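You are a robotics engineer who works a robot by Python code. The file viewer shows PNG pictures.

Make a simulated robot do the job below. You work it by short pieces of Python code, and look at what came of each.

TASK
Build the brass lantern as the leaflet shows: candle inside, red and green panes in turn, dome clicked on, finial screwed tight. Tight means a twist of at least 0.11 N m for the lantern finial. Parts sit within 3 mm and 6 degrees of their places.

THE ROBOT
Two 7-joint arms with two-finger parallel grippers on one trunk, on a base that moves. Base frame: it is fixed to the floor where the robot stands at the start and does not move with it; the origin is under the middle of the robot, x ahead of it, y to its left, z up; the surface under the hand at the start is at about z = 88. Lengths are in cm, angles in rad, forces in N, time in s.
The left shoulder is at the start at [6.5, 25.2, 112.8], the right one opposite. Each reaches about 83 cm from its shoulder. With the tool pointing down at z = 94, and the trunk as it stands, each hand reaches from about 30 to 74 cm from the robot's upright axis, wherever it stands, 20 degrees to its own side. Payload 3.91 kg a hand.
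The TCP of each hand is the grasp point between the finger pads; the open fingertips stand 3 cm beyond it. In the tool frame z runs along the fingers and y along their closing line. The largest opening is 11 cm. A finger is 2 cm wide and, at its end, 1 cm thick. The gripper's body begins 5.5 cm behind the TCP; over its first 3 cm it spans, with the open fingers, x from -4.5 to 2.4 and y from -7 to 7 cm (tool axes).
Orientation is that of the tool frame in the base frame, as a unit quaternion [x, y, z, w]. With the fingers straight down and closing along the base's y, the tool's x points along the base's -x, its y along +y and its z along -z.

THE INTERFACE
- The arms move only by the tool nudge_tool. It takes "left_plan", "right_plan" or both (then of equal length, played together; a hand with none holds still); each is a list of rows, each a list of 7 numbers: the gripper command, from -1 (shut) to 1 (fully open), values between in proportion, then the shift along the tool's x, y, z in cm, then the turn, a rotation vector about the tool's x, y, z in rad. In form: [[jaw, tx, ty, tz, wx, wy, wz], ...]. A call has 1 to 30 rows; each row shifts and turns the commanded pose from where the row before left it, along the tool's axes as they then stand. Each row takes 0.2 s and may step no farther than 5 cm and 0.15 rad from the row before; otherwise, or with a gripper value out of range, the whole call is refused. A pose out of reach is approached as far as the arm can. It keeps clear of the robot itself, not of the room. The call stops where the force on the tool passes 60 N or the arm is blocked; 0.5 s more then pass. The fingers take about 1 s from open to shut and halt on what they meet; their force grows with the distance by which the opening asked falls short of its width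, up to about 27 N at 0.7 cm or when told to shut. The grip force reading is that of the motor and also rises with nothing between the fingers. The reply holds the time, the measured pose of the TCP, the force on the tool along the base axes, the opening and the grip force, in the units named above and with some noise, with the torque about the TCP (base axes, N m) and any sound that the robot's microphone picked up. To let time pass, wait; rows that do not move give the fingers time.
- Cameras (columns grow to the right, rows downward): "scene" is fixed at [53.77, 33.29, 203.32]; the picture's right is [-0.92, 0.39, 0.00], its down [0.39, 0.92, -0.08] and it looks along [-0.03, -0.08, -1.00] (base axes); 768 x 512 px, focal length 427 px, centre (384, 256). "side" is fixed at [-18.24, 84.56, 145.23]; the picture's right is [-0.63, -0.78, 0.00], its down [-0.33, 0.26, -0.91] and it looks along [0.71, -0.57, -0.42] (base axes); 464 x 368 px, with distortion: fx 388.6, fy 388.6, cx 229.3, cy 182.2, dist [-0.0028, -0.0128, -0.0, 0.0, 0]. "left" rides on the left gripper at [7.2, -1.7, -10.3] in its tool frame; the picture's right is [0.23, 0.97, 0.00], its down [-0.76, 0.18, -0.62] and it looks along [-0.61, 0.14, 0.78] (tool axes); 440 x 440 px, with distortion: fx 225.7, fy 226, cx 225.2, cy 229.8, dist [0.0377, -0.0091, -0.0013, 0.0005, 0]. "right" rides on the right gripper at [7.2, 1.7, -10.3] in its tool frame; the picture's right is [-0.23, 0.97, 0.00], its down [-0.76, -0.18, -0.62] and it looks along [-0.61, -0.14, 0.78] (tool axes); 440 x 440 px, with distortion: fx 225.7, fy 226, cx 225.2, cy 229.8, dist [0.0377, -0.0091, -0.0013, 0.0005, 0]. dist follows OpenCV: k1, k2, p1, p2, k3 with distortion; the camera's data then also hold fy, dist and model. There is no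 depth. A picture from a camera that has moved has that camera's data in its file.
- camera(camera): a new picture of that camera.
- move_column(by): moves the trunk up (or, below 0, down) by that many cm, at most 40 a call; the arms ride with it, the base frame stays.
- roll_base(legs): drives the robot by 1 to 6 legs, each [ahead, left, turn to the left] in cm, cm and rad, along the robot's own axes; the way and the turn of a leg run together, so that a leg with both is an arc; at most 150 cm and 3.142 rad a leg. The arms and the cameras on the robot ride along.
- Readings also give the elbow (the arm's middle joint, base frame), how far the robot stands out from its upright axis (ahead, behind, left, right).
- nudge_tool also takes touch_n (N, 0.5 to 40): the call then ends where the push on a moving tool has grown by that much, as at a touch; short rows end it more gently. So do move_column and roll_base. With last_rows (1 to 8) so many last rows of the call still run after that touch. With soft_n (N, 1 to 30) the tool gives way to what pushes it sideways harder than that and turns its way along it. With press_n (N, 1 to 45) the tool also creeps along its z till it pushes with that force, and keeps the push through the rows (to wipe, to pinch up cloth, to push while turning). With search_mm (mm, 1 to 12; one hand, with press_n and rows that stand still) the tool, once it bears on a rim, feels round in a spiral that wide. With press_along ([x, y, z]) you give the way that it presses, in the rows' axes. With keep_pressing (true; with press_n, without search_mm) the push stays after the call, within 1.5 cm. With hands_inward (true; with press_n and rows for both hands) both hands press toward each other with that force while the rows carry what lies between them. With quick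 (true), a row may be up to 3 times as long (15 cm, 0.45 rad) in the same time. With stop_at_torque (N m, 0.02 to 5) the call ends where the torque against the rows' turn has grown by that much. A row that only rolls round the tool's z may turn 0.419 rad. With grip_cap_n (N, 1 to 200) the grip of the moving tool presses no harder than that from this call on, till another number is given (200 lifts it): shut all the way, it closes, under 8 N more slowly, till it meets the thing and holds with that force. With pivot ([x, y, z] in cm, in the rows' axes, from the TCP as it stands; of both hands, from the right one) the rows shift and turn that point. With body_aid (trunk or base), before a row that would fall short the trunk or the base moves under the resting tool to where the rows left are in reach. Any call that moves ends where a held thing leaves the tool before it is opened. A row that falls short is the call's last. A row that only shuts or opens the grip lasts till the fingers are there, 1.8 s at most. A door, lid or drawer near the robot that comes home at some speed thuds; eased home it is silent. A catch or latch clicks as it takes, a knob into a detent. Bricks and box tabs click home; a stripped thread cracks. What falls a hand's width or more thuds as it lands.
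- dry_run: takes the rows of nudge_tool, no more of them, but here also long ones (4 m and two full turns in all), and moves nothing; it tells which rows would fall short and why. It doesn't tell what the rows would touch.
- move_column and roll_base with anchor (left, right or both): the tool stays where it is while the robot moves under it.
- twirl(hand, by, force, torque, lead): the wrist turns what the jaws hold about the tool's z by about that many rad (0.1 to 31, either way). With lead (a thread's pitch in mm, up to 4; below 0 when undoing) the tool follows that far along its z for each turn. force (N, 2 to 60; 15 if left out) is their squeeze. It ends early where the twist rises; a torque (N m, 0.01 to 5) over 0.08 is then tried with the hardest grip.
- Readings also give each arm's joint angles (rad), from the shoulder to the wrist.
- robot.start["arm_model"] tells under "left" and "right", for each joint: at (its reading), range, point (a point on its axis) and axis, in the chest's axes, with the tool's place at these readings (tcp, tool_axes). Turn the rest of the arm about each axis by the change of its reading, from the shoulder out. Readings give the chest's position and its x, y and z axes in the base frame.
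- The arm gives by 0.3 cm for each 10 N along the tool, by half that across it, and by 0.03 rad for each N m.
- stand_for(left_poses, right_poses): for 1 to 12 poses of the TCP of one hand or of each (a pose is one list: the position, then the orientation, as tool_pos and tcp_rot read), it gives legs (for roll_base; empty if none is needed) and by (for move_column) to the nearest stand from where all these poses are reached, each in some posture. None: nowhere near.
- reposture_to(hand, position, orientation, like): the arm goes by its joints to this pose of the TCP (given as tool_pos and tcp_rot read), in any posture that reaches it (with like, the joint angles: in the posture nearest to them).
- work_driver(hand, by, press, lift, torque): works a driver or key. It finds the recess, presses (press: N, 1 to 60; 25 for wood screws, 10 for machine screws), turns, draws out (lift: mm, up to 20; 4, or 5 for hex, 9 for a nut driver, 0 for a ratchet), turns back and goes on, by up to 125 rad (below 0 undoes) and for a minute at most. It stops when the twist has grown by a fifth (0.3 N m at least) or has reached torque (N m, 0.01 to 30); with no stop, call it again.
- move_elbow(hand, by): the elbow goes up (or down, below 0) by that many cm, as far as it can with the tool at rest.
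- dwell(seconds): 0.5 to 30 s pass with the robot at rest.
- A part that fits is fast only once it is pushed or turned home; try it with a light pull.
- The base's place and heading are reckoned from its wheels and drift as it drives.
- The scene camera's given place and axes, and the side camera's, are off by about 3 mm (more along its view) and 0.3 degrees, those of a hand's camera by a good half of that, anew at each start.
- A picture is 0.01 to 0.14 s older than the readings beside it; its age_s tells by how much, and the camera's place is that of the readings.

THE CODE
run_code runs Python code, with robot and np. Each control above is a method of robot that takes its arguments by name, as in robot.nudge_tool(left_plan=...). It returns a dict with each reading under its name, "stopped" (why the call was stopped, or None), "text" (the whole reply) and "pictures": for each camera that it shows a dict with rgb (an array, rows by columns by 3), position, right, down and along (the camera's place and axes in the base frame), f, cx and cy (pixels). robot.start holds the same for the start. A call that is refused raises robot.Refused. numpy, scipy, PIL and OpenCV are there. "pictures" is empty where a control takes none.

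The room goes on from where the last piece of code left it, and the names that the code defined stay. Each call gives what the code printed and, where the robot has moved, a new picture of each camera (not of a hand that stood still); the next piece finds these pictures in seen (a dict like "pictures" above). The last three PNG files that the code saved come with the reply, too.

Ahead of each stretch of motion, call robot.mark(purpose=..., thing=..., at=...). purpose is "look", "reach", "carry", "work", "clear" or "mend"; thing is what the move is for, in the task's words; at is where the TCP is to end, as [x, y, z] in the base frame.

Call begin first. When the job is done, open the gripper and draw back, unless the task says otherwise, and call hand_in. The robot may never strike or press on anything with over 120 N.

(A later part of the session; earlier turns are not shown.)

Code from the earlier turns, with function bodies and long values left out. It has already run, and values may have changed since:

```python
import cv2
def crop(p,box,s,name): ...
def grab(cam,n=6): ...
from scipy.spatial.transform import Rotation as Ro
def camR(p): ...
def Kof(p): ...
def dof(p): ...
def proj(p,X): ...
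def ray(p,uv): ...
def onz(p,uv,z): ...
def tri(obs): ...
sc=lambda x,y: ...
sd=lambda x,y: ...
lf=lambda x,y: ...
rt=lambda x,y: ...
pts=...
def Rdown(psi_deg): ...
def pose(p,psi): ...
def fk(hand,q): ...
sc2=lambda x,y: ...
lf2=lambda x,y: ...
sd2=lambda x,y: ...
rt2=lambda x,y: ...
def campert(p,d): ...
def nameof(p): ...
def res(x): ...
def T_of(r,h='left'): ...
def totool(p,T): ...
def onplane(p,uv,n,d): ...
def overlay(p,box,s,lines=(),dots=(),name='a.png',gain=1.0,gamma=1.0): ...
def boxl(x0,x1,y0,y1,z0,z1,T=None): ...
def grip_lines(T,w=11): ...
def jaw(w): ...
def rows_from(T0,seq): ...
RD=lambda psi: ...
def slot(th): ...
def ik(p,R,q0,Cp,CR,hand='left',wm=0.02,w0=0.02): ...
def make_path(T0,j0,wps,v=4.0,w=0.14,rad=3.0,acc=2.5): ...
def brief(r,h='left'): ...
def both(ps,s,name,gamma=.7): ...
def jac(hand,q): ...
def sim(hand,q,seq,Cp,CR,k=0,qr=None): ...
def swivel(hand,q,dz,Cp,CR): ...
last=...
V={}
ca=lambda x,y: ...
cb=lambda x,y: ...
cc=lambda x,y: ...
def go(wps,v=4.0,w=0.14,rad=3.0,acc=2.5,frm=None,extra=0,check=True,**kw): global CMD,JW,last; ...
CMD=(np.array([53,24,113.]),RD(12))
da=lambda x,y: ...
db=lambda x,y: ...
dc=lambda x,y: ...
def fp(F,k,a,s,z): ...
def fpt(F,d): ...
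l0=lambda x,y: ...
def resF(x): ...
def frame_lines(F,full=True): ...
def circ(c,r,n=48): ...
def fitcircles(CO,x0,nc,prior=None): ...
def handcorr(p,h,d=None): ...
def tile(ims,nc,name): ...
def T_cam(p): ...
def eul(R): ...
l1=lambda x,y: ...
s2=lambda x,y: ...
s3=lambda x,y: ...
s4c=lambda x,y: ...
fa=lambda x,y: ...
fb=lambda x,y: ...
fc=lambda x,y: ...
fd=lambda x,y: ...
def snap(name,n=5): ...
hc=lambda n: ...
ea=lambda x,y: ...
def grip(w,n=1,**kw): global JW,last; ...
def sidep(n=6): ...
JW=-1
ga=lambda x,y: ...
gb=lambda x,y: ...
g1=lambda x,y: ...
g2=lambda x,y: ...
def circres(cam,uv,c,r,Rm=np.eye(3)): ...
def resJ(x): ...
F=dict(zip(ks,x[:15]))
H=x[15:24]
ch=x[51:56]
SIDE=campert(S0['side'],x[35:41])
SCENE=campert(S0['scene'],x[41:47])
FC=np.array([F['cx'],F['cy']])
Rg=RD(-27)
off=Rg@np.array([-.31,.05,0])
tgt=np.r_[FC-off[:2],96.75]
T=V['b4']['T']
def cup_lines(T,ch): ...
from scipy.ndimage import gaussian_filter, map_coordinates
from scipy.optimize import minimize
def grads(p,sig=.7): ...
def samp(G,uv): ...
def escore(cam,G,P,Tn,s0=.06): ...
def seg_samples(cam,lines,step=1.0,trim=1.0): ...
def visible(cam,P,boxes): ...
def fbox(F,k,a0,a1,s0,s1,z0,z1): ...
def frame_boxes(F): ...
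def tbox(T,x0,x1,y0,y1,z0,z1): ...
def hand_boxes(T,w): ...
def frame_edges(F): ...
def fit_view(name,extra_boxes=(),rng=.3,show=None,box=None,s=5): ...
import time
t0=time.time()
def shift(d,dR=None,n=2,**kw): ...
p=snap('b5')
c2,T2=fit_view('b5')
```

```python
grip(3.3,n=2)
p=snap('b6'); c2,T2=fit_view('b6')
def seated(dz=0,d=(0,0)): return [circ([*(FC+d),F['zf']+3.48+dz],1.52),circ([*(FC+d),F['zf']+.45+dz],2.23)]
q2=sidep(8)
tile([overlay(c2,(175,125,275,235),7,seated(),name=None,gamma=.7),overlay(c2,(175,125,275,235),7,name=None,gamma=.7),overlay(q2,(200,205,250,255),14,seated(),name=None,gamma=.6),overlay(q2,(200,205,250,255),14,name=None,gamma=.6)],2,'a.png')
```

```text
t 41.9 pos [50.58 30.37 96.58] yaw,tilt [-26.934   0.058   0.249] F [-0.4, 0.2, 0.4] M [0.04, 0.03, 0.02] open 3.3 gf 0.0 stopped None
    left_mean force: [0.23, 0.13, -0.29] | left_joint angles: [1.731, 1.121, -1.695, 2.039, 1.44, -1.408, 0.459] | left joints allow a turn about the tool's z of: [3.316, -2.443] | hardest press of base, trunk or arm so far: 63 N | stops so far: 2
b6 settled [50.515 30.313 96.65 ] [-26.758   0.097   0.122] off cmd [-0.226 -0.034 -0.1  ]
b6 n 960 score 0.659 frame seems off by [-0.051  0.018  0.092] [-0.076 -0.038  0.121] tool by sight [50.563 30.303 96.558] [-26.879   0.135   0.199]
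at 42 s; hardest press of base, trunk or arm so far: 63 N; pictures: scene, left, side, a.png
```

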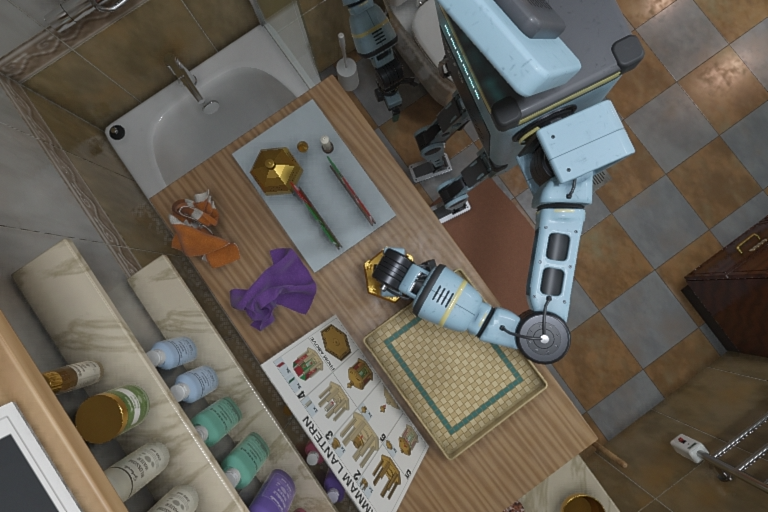

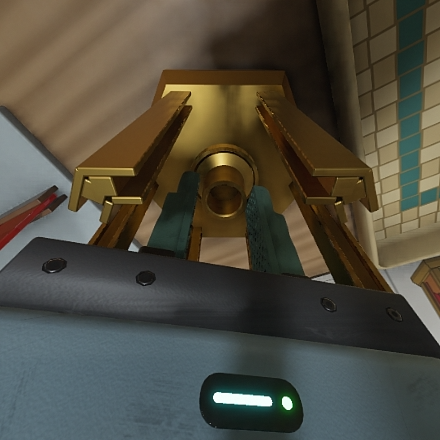

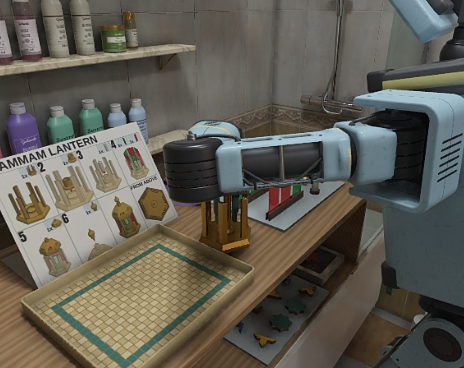

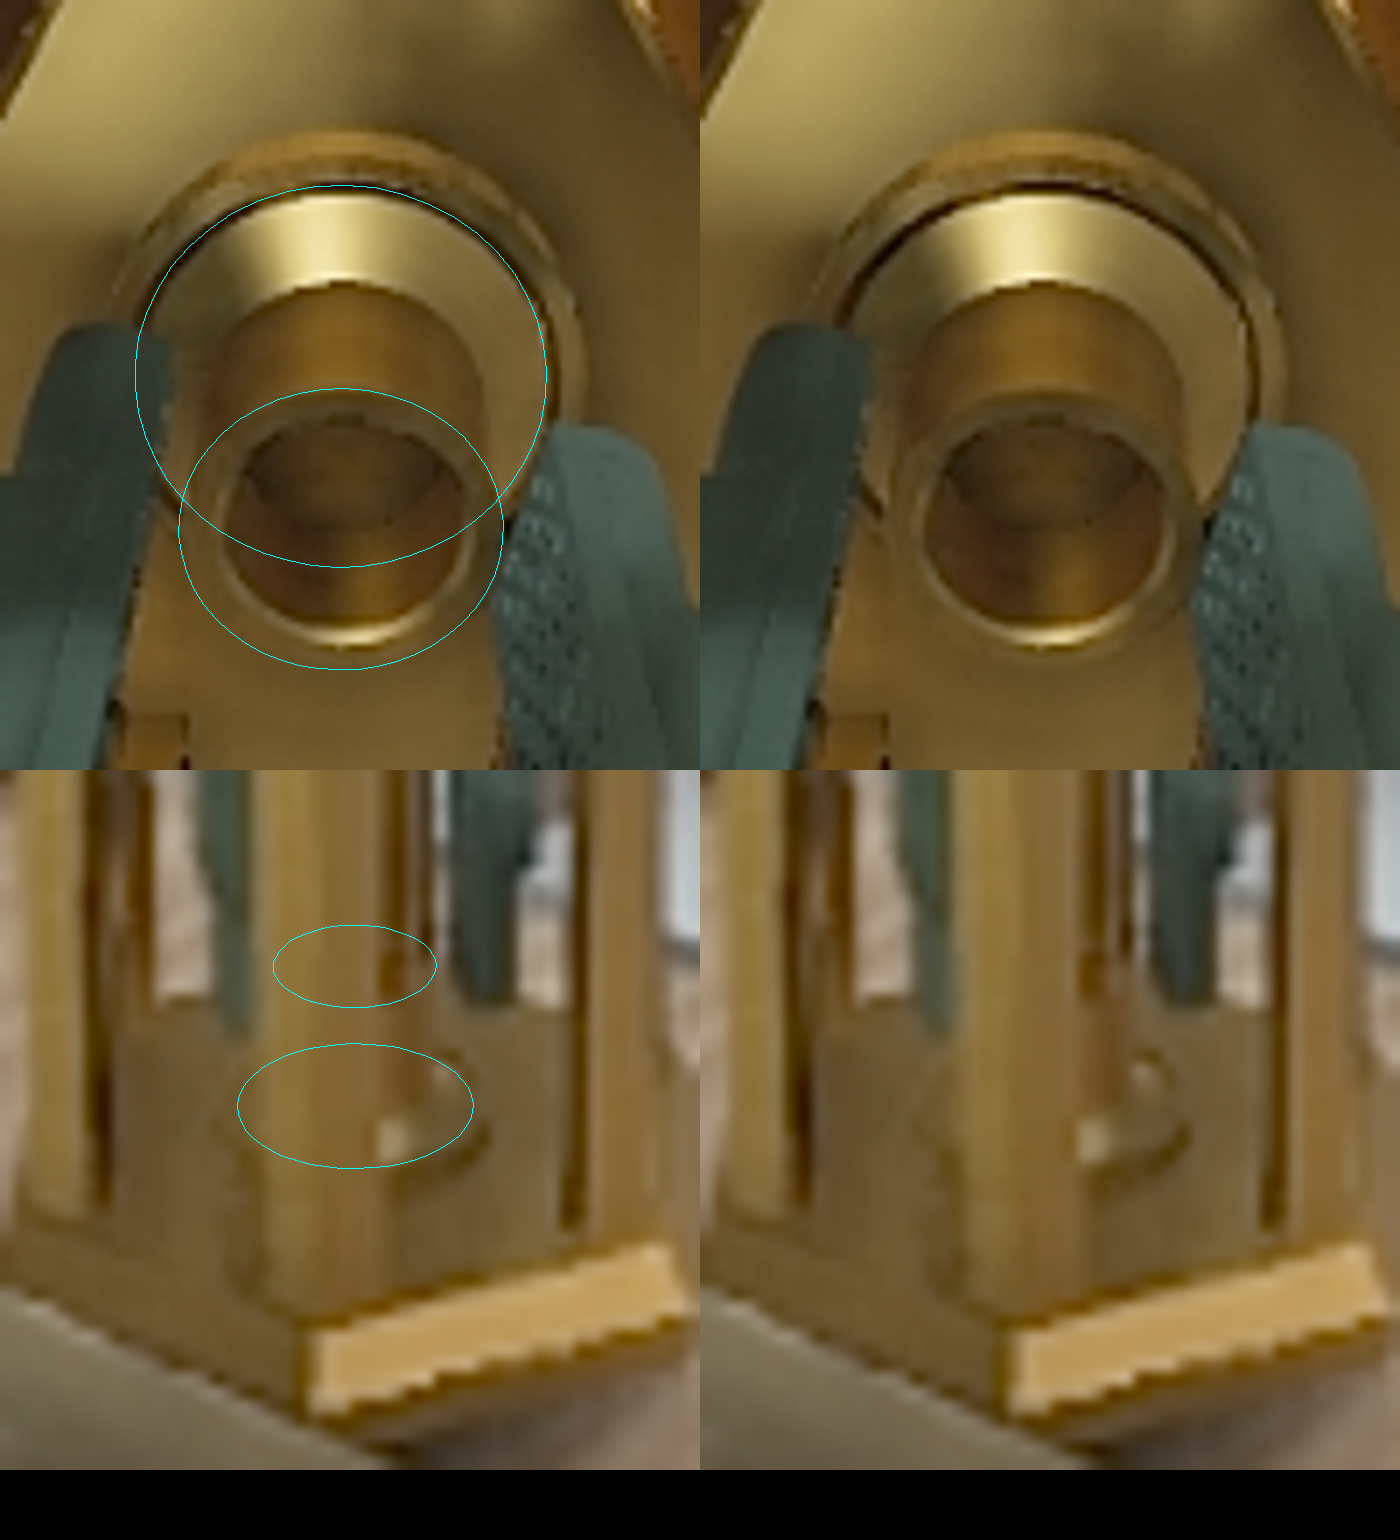

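```python
robot.mark(purpose="work",thing="candle cup",at=[50.9,30.2,97.0])
go([([50.85,30.27,97.9],Rg,jaw(3.3),0),([50.95,30.24,98.0],Rg,jaw(1.3))],v=1.5,acc=1,extra=1,check=False)
go([([50.95,30.24,96.3],Rg,jaw(1.3))],v=0.35,acc=1,check=False,touch_n=14)
p=snap('b7'); c2,T2=fit_view('b7')
overlay(c2,(175,125,275,235),7,seated(),name='a.png',gamma=.7)
cd=tri([(hc('s4'),np.array([775/3,353/3])),(SIDE,pts['candletop'][1][1]),(SCENE,pts['candletop'][0][1])]); print(cd)
```

```text
2 rows; cmd [50.95 30.24 98.  ] t 42.5 pos [50.95 30.22 97.78] yaw,tilt [-26.934   0.058   0.249] F [-0.5, -0.1, -1.2] M [0.01, 0.01, 0.03] open 1.29 gf 0.1 stopped None
    left_joint angles: [1.749, 1.117, -1.677, 2.037, 1.463, -1.433, 0.456] | left joints allow a turn about the tool's z of: [3.316, -2.443] | hardest press of base, trunk or arm so far: 63 N | stops so far: 2
5 rows; cmd [50.95 30.24 96.3 ] t 44.1 pos [50.9  30.16 96.92] yaw,tilt [-26.934   0.058   0.249] F [0.0, -0.6, 1.3] M [-0.04, 0.02, 0.02] open 1.28 gf 0.0 stopped stopped in row 5 (left hand): the force on the tool changed by as much as was asked; the commanded pose now lies on the row's line, as far along as the tool got
    left_joint angles: [1.73, 1.114, -1.677, 2.03, 1.447, -1.421, 0.456] | left joints allow a turn about the tool's z of: [3.316, -2.443] | hardest press of base, trunk or arm so far: 63 N | stops so far: 2 | stopped in row 5 (left hand): the force on the tool changed by as much as was asked; the commanded pose now lies on the row's line, as far along as the tool got
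b7 settled [50.847 30.177 97.045] [-26.89    0.066   0.072] off cmd [-0.053  0.017  0.125]
b7 n 984 score 0.649 frame seems off by [-0.053 -0.027  0.082] [ 0.014 -0.054 -0.005] tool by sight [50.895 30.203 96.964] [-26.885   0.12    0.058]
(array([52.95 , -8.448, 95.612]), array([-0.472,  0.188, -0.083,  0.268,  0.452,  0.08 ]))
at 44 s; hardest press of base, trunk or arm so far: 63 N; pictures: scene, left, side, a.png
```

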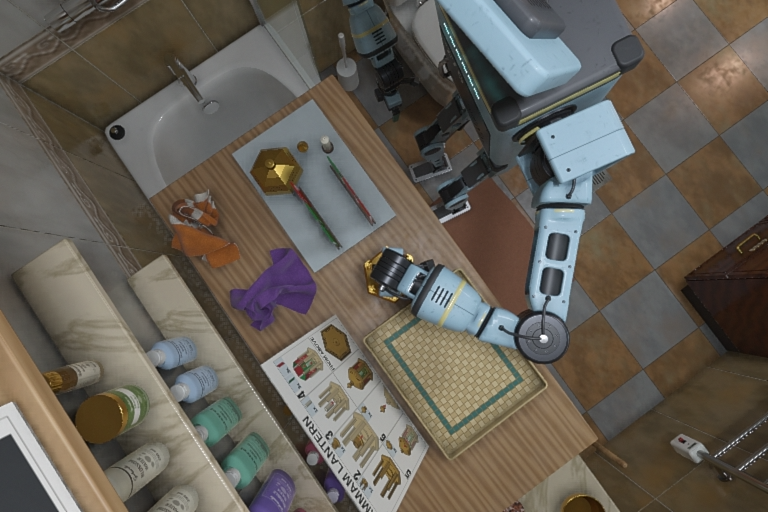

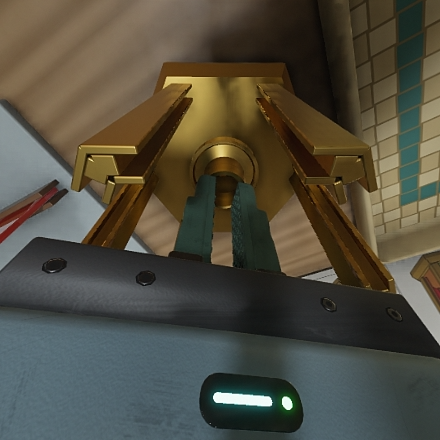

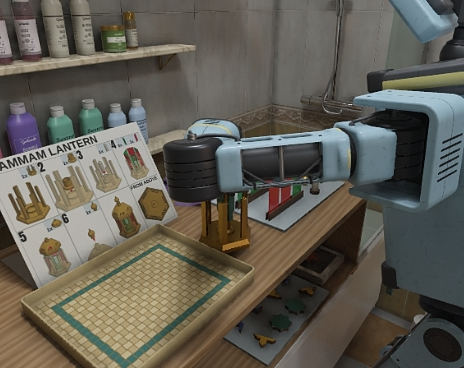

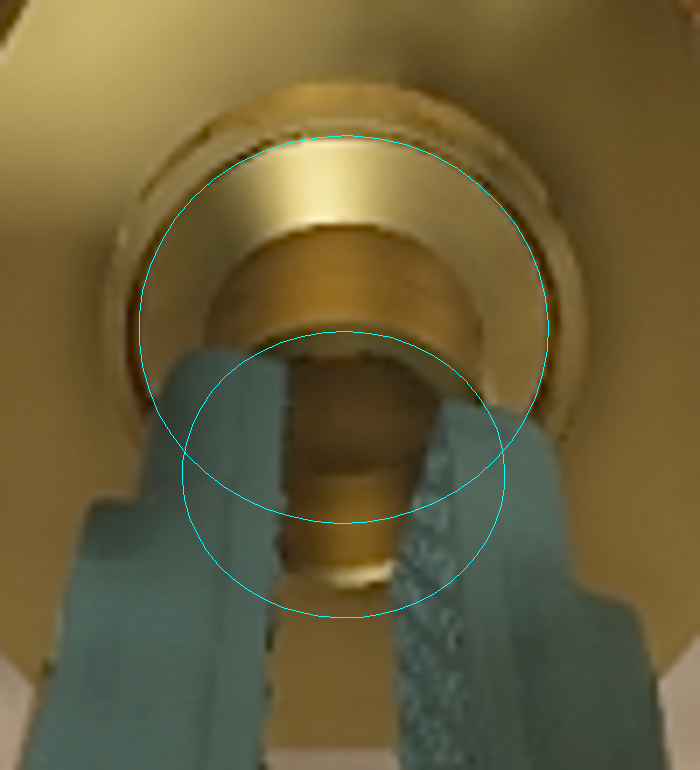

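```python
robot.mark(purpose="reach",thing="candle",at=[52.95,-8.45,95.8])
go([([50.9,30.2,107.3],RD(-27),jaw(2.0),2),([52.95,-8.45,107.3],RD(-87),jaw(4.2),2.5),([52.95,-8.45,101.5],RD(-87),jaw(4.2))],v=4.2,acc=3.5,extra=1)
p=snap('c1')
overlay(p,(0,0,440,300),3,[circ([52.95,-8.45,95.6],1.08),circ([52.95,-8.45,90],1.08)],name='a.png',gamma=.8)
overlay(p,(180,110,270,220),10,[circ([52.95,-8.45,95.6],1.08)],name='b.png',gamma=.8)
```

```text
17 rows; cmd [ 52.95  -8.45 101.5 ] t 47.7 pos [ 52.94  -8.29 101.87] yaw,tilt [-87.084  -0.174  -0.482] F [0.1, -0.2, -0.9] M [-0.02, -0.01, 0.01] open 4.21 gf 0.1 stopped None
    left_joint angles: [1.796, 0.03, -1.606, 1.489, 1.546, -1.525, -0.063] | left joints allow a turn about the tool's z of: [2.793, -2.967] | hardest press of base, trunk or arm so far: 63 N | stops so far: 2
c1 settled [ 52.846  -8.343 101.93 ] [-87.022  -0.1    -0.56 ] off cmd [-0.104  0.107  0.43 ]
at 48 s; hardest press of base, trunk or arm so far: 63 N; pictures: scene, left, side, a.png, b.png
```

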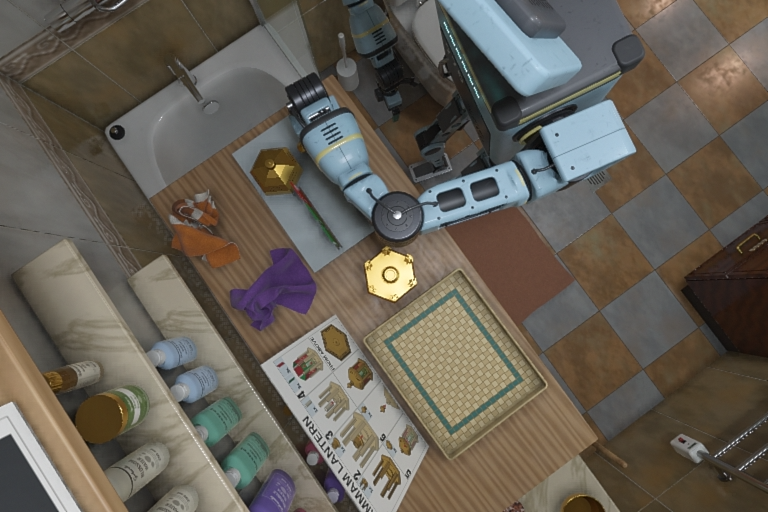

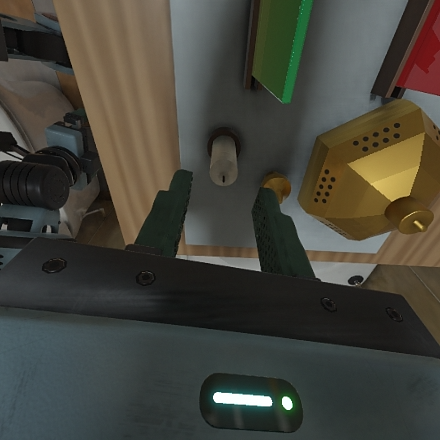

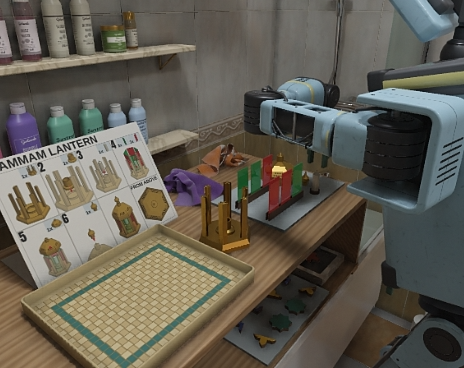

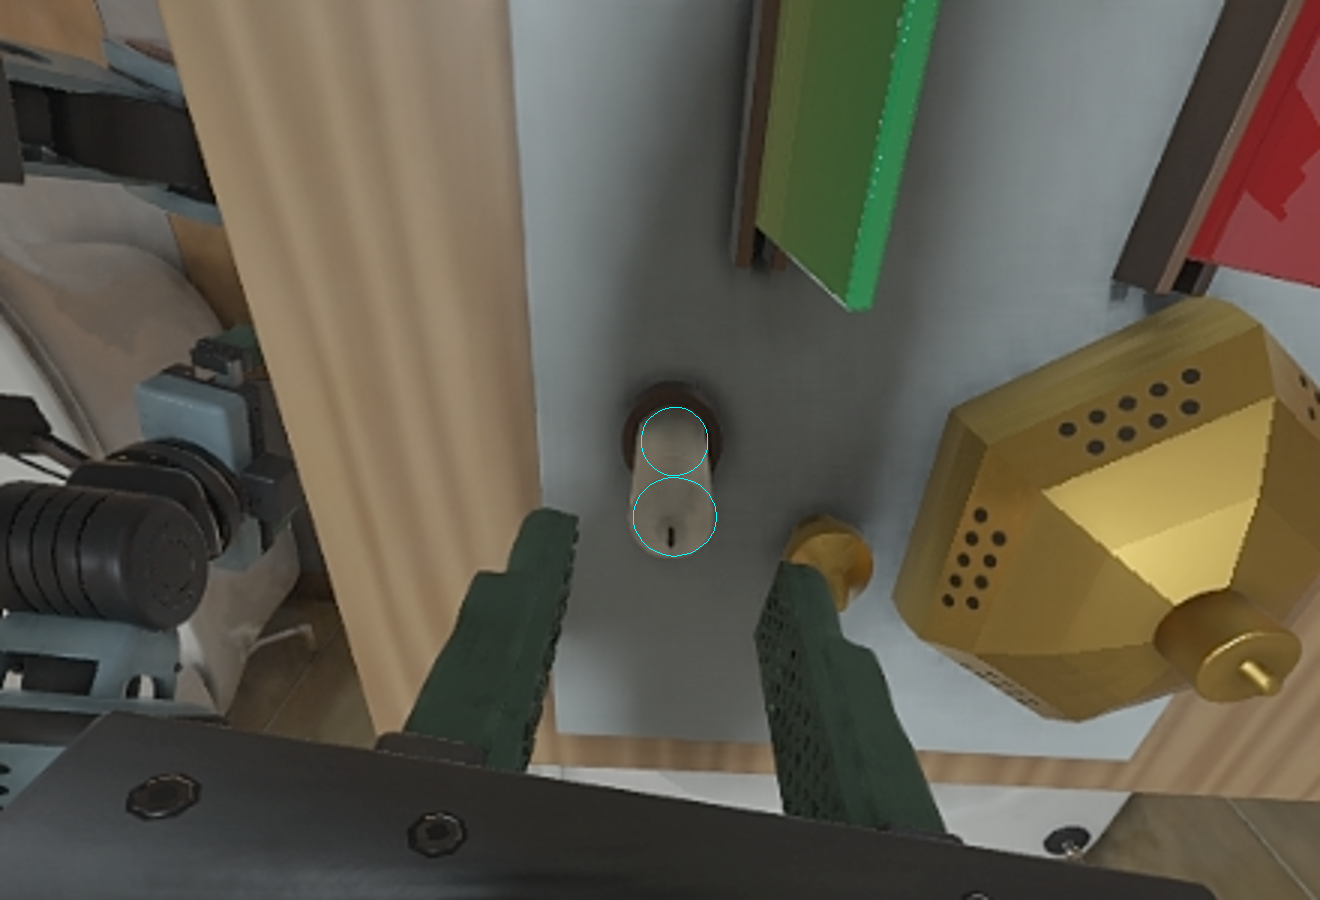

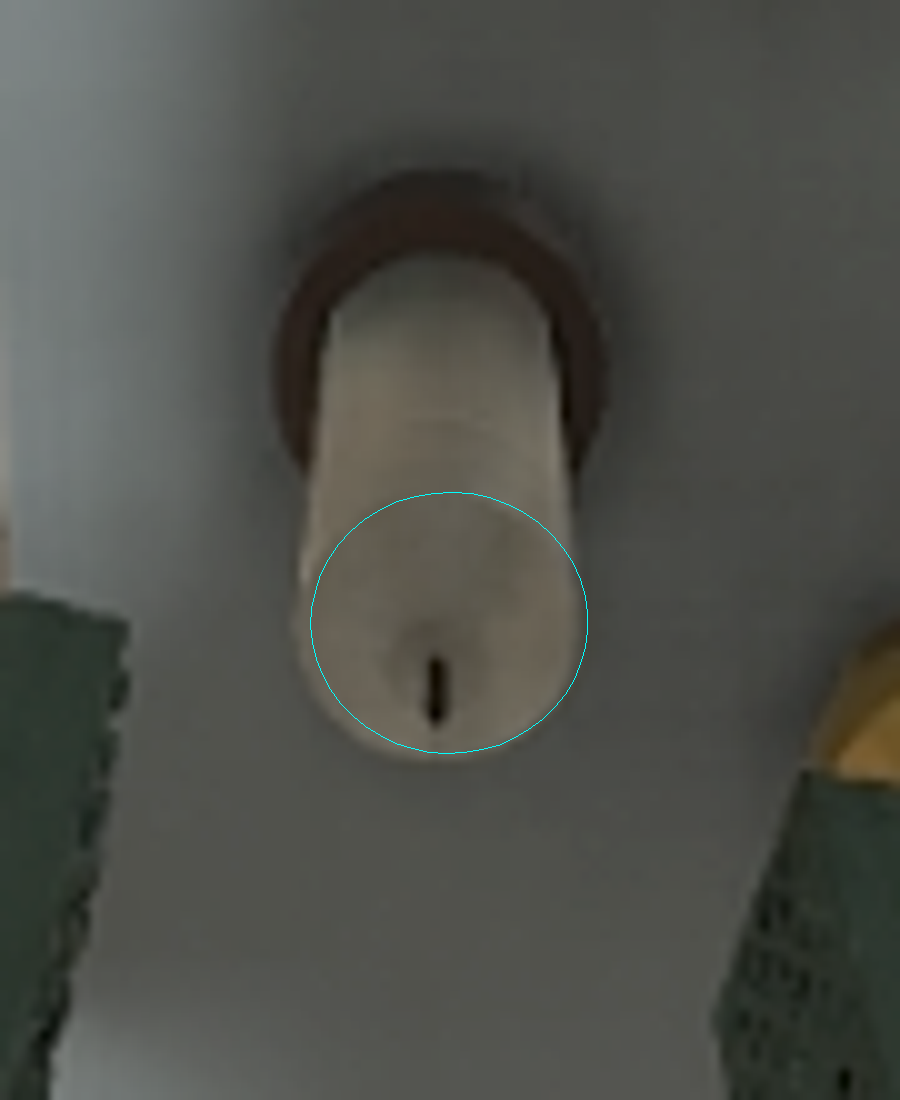

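```python
c=onz(p,(180+43.8,110+63.3),95.6); print(c,onz(p,(180+44,110+36.8),89.8))
Rc=RD(-87)
go([([c[0],c[1],95.7],Rc,jaw(4.2))],v=1.8,acc=2.5,extra=1)
grip(0)
p=snap('c2'); overlay(p,(160,110,290,270),7,[circ([c[0],c[1],95.6],1.1)],name='a.png',gamma=.7)
```

```text
[52.875 -8.514 95.6  ] [52.869 -8.473 89.8  ]
6 rows; cmd [52.875 -8.514 95.7  ] t 49.2 pos [52.89 -8.46 96.01] yaw,tilt [-87.084  -0.174  -0.482] F [0.2, 0.5, 0.4] M [0.01, -0.03, 0.05] open 4.21 gf 0.0 stopped None
    left_joint angles: [1.714, 0.014, -1.682, 1.454, 1.475, -1.438, -0.07] | left joints allow a turn about the tool's z of: [2.793, -3.142] | hardest press of base, trunk or arm so far: 63 N | stops so far: 2
t 49.9 pos [52.9  -8.45 95.99] yaw,tilt [-87.084  -0.174  -0.482] F [-0.4, 0.1, -0.2] M [0.0, -0.01, 0.0] open 2.11 gf 26.9 stopped None
    left_mean force: [0.38, -0.21, -0.15] | left_joint angles: [1.714, 0.014, -1.682, 1.454, 1.473, -1.438, -0.07] | left joints allow a turn about the tool's z of: [2.793, -3.142] | hardest press of base, trunk or arm so far: 63 N | stops so far: 2
c2 settled [52.689 -8.464 96.014] [-86.991   0.014  -0.46 ] off cmd [-0.186  0.05   0.314]
at 50 s; hardest press of base, trunk or arm so far: 63 N; pictures: scene, left, side, a.png
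```

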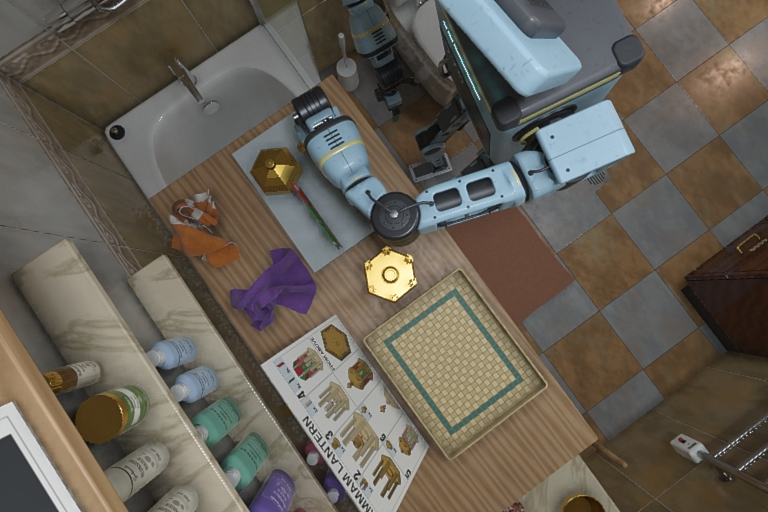

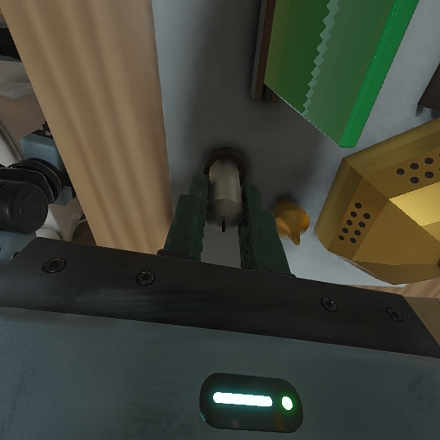

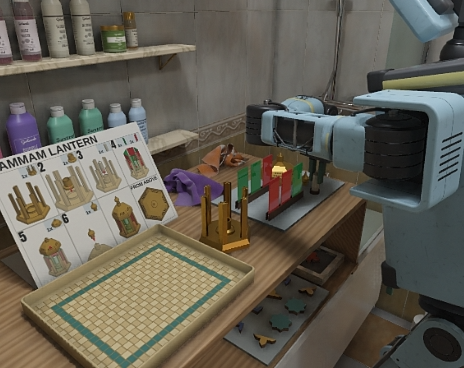

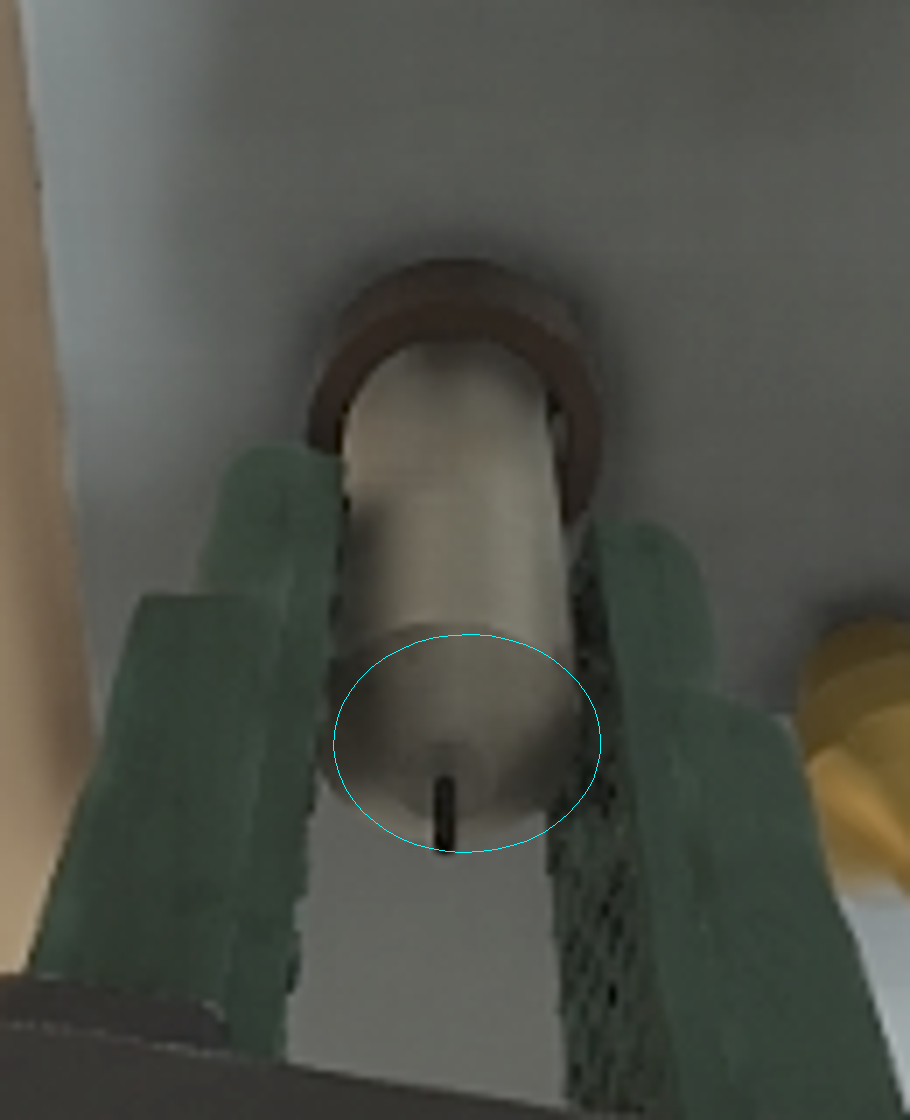

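```python
robot.mark(purpose="carry",thing="candle",at=[50.9,30.2,99.4])
go([([c[0],c[1],111.5],Rc,-1,4),([*FC,111.5],Rc,-1,2.2),([*FC,102.5],Rc,-1)],v=3.8,acc=4,extra=1)
p=snap('c3'); T=V['c3']['T']
c2,T2=fit_view('c3',[tbox(T,-1.3,1.3,-1.3,1.3,0,7.6)],show='b.png',s=4)
q2=sidep(10)
def cyl(T,r,z0,z1,d0=(0,0),d1=(0,0)): return [circ([*d0,z0],r)@T[1].T+T[0],circ([*d1,z1],r)@T[1].T+T[0]]
tile([overlay(c2,(185,115,265,240),9,cyl(T2,1.1,.7,7.4)+[(l,(255,0,255)) for l in seated(-.1)],name=None,gamma=.7),overlay(q2,(205,180,245,242),18,cyl(T2,1.1,.7,7.4),name=None,gamma=.6)],2,'a.png')
```

```text
21 rows; cmd [ 50.9    30.215 102.5  ] t 54.5 pos [ 50.92  30.37 102.63] yaw,tilt [-87.084  -0.174  -0.482] F [-0.6, 0.3, 0.1] M [0.03, -0.01, 0.01] open 2.11 gf 26.7 stopped None
    left_joint angles: [1.752, 1.134, -1.536, 2.051, 1.536, -1.553, -0.607] | left joints allow a turn about the tool's z of: [2.269, -3.491] | hardest press of base, trunk or arm so far: 63 N | stops so far: 2
c3 settled [ 50.968  30.287 102.676] [-87.046   0.093  -0.499] off cmd [0.068 0.072 0.176]
c3 n 765 score 0.628 frame seems off by [0.113 0.066 0.094] [ 0.012  0.021 -0.007] tool by sight [ 50.854  30.221 102.582] [-87.039   0.072  -0.511]
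at 55 s; hardest press of base, trunk or arm so far: 63 N; pictures: scene, left, side, b.png, a.png
```

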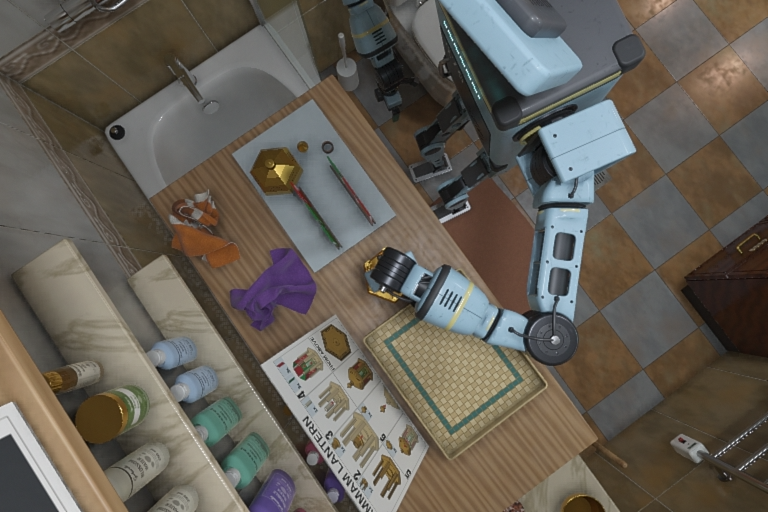

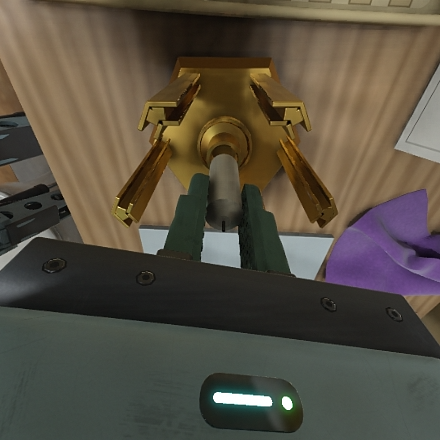

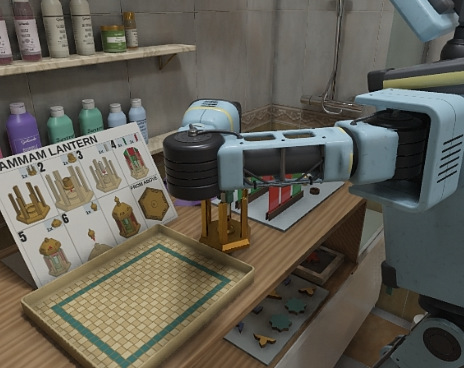

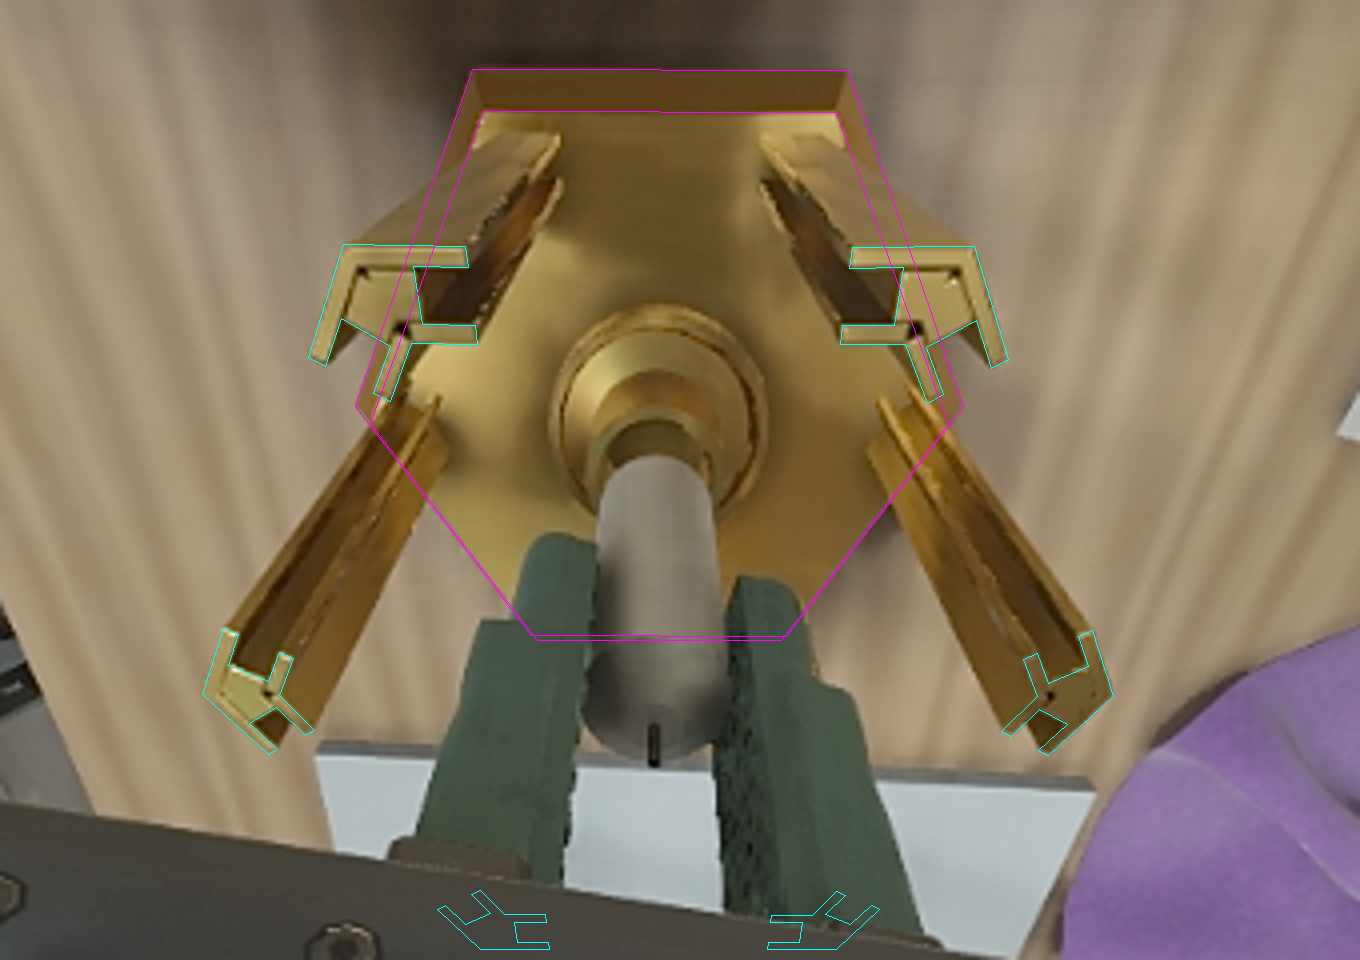

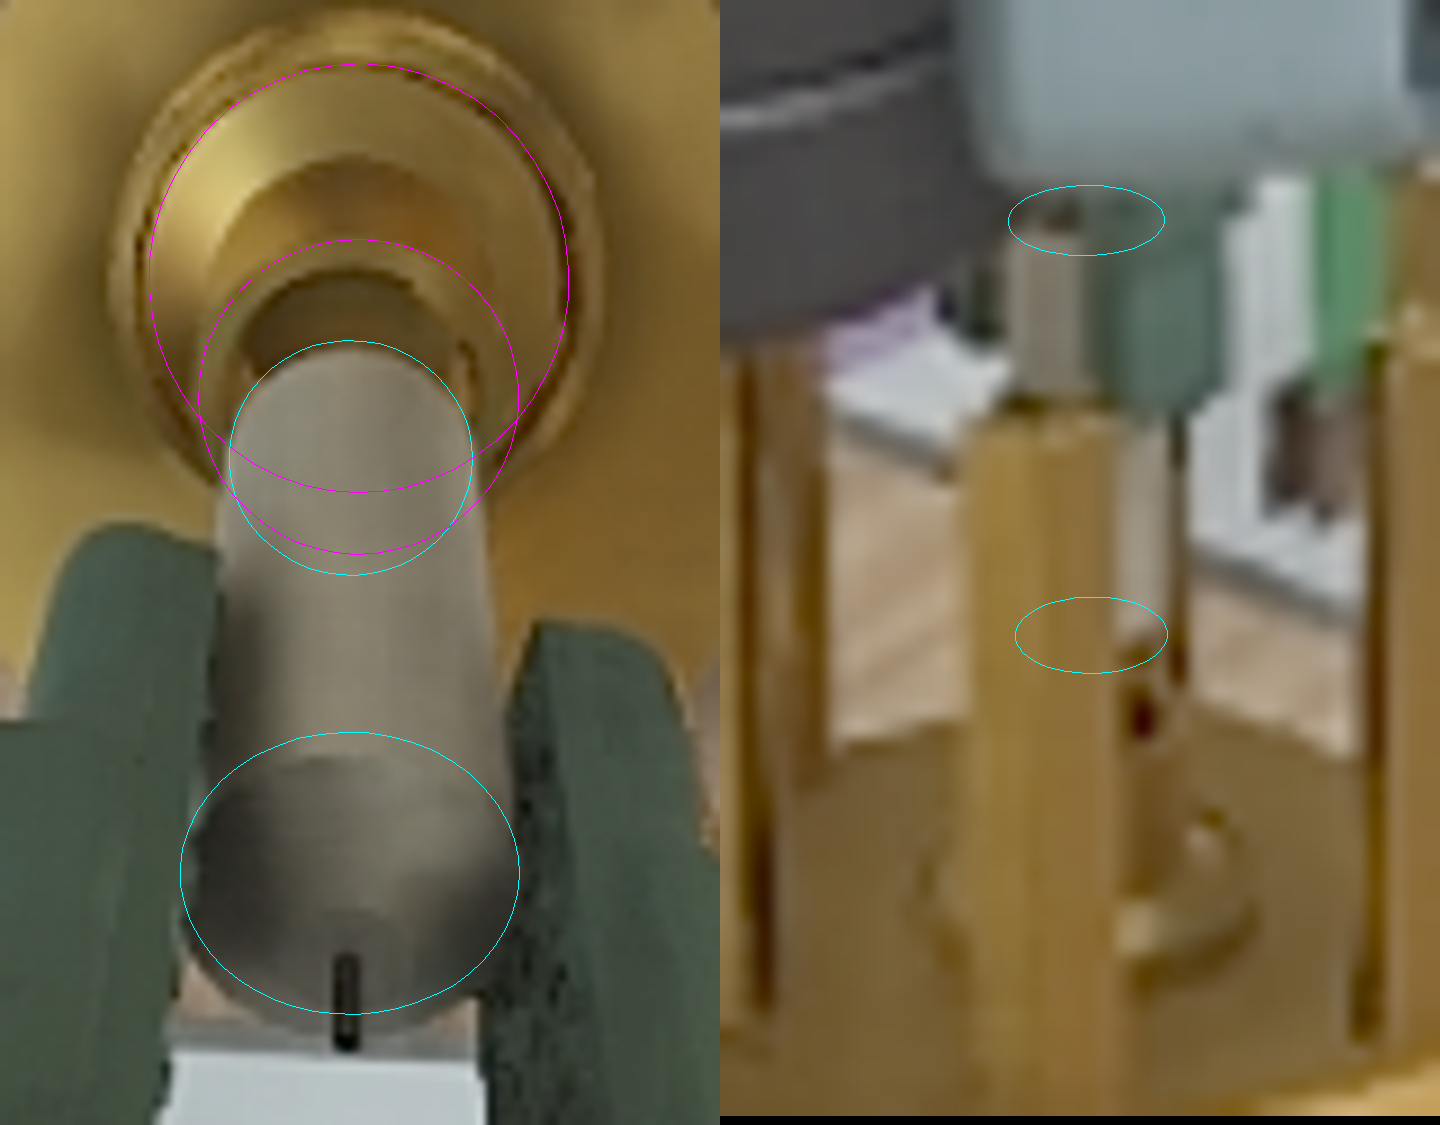

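```python
cb_=T2[0]+T2[1]@np.array([-.05,.0,7.35]); cc_=onz(c2,(185+355/9,115+394/9),93.96); print(cb_,cc_)
d=np.r_[cc_[:2]-cb_[:2],0]; print(d)
p0=CMD[0]+d
go([(p0+[0,0,-.6],Rc,-1,0),(np.r_[p0[:2],98.7],Rc,-1)],v=0.45,acc=1,touch_n=4)
p=snap('c4'); T=V['c4']['T']
c2,T2=fit_view('c4',[tbox(T,-1.3,1.3,-1.3,1.3,0,7.6)]); q2=sidep(6)
tile([overlay(c2,(185,115,265,240),9,name=None,gamma=.7),overlay(q2,(205,180,245,242),18,name=None,gamma=.6)],2,'a.png')
```

```text
[50.848 30.106 95.232] [50.838 30.306 93.96 ]
[-0.01   0.201  0.   ]
9 rows; cmd [50.891 30.416 98.7  ] t 57.1 pos [50.97 30.35 98.98] yaw,tilt [-87.083  -0.016  -0.648] F [-0.9, 0.0, -0.5] M [-0.03, -0.02, 0.01] open 2.11 gf 26.4 stopped stopped in row 9 (left hand): the force on the tool changed by as much as was asked; the commanded pose now lies on the row's line, as far along as the tool got
    left_joint angles: [1.679, 1.131, -1.562, 2.033, 1.47, -1.48, -0.616] | left joints allow a turn about the tool's z of: [2.269, -3.491] | hardest press of base, trunk or arm so far: 63 N | stops so far: 2 | stopped in row 9 (left hand): the force on the tool changed by as much as was asked; the commanded pose now lies on the row's line, as far along as the tool got
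c4 settled [50.944 30.353 99.003] [-87.074   0.041  -0.857] off cmd [-0.026  0.003  0.023]
c4 n 885 score 0.639 frame seems off by [0.027 0.073 0.089] [-0.151 -0.072  0.007] tool by sight [50.913 30.288 98.914] [-87.08    0.113  -0.706]
at 57 s; hardest press of base, trunk or arm so far: 63 N; pictures: scene, left, side, a.png
```

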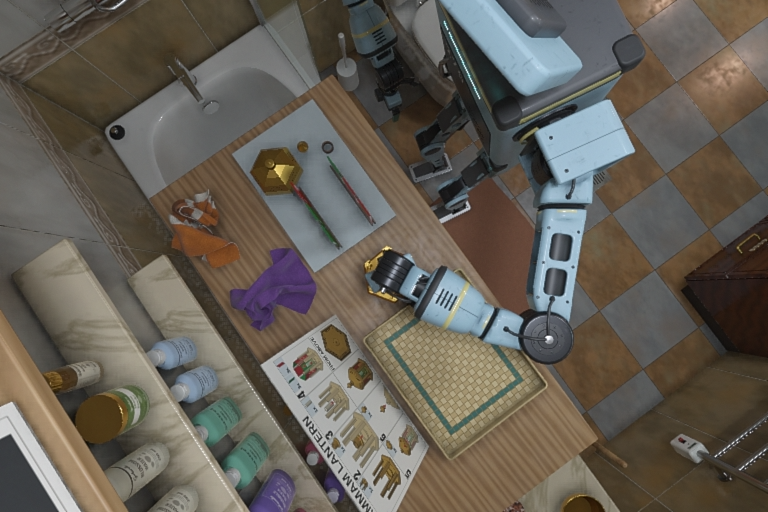

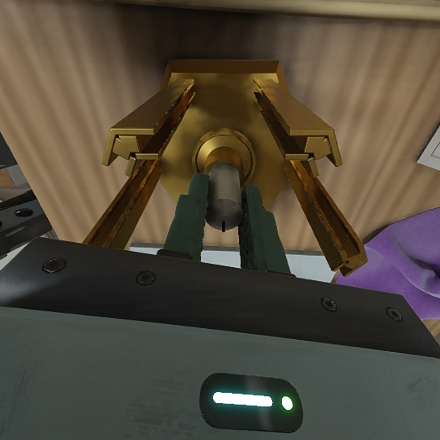

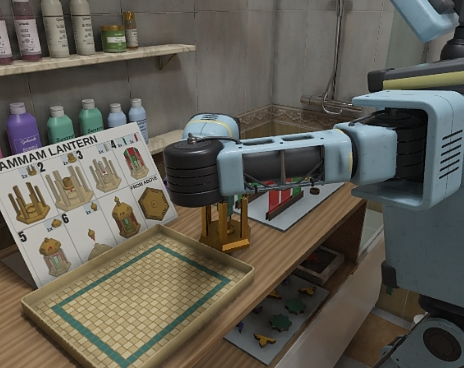

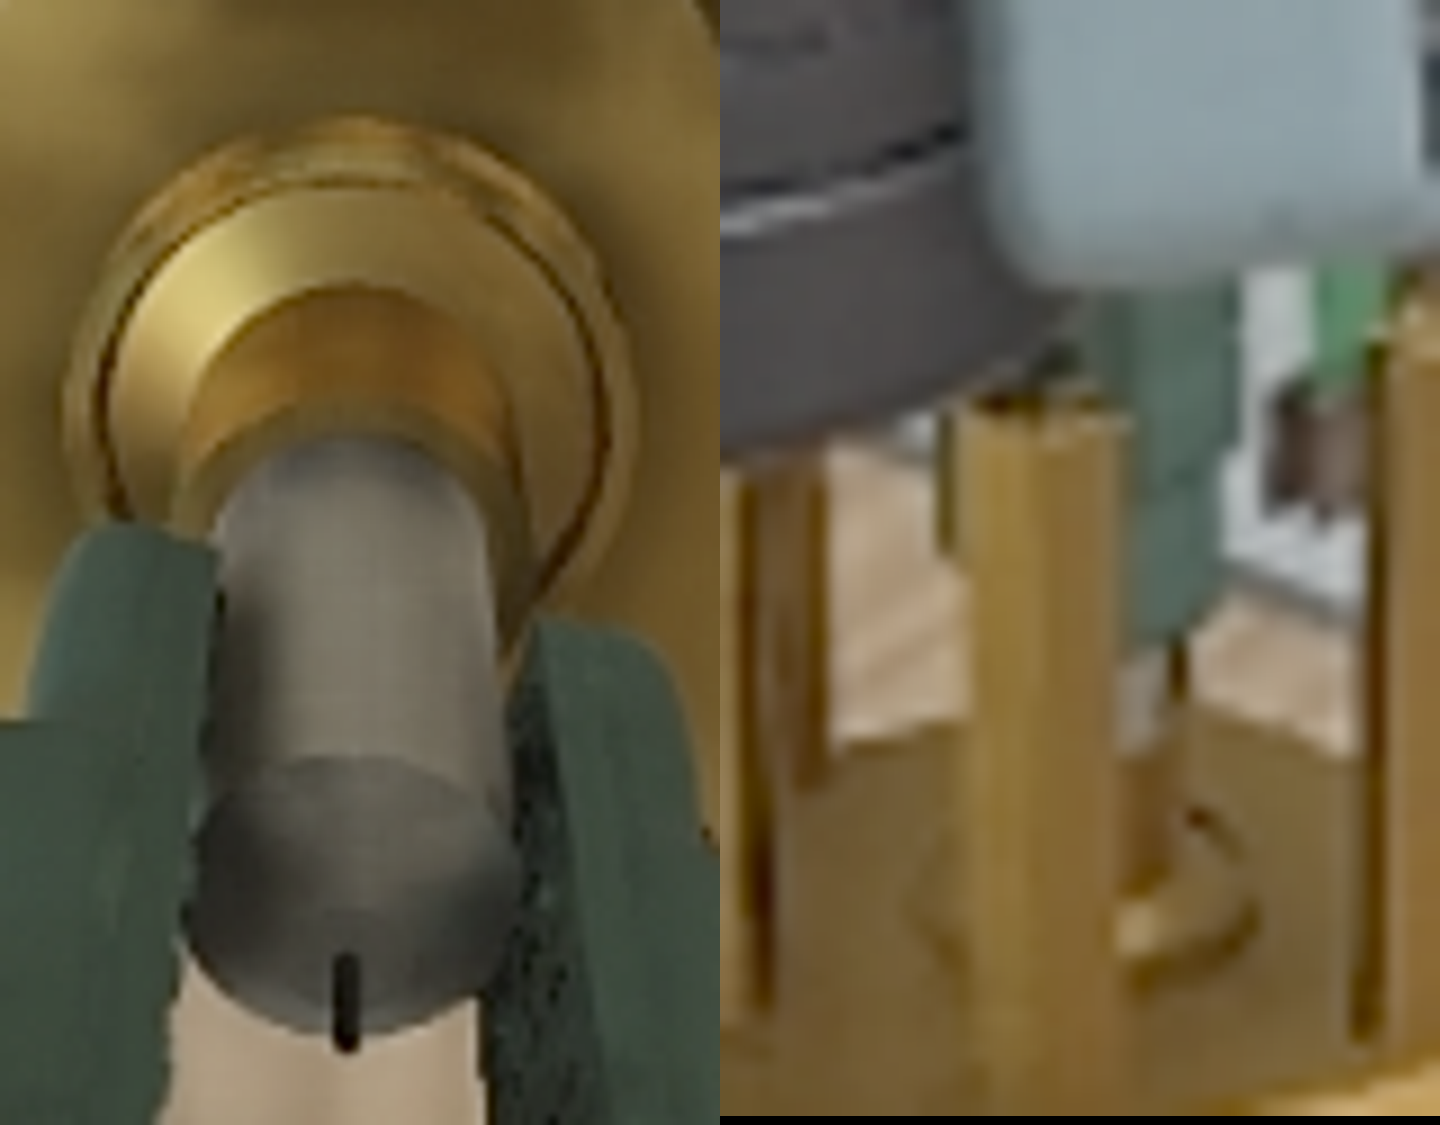

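```python
robot.mark(purpose="work",thing="candle",at=[50.9,30.3,98.8])
CMD=(np.array([50.891,30.416,last['left_tool_pos'][2]]),Rc)
go([(CMD[0]+[0,0,-1.0],Rc,-1)],v=0.3,acc=1,touch_n=14,check=False)
p=snap('c5'); T=V['c5']['T']
c2,T2=fit_view('c5',[tbox(T,-1.3,1.3,-1.3,1.3,0,7.6)])
overlay(c2,(185,115,265,240),6,name='a.png',gamma=.7)
overlay(hc('s4'),(250,115,395,220),9,name='b.png',gamma=.8)
overlay(hc('a2'),(0,25,280,250),5,name='c.png',gamma=.7)
```

```text
4 rows; cmd [50.891 30.416 97.98 ] t 58.5 pos [50.98 30.34 98.98] yaw,tilt [-87.163  -0.253  -0.399] F [-0.6, -1.6, 0.1] M [-0.12, -0.02, -0.01] open 2.11 gf 26.9 stopped stopped in row 4 (left hand): the force on the tool changed by as much as was asked; the commanded pose now lies on the row's line, as far along as the tool got
    left_joint angles: [1.676, 1.131, -1.557, 2.037, 1.464, -1.484, -0.613] | left joints allow a turn about the tool's z of: [2.269, -3.491] | hardest press of base, trunk or arm so far: 63 N | stops so far: 2 | stopped in row 4 (left hand): the force on the tool changed by as much as was asked; the commanded pose now lies on the row's line, as far along as the tool got
c5 settled [50.962 30.304 99.005] [-87.096  -0.135  -0.509] off cmd [-0.018 -0.036  0.025]
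c5 n 900 score 0.617 frame seems off by [0.042 0.031 0.092] [-0.031 -0.049 -0.008] tool by sight [50.918 30.275 98.913] [-87.087  -0.085  -0.478]
at 59 s; hardest press of base, trunk or arm so far: 63 N; pictures: scene, side, a.png, b.png, c.png
```

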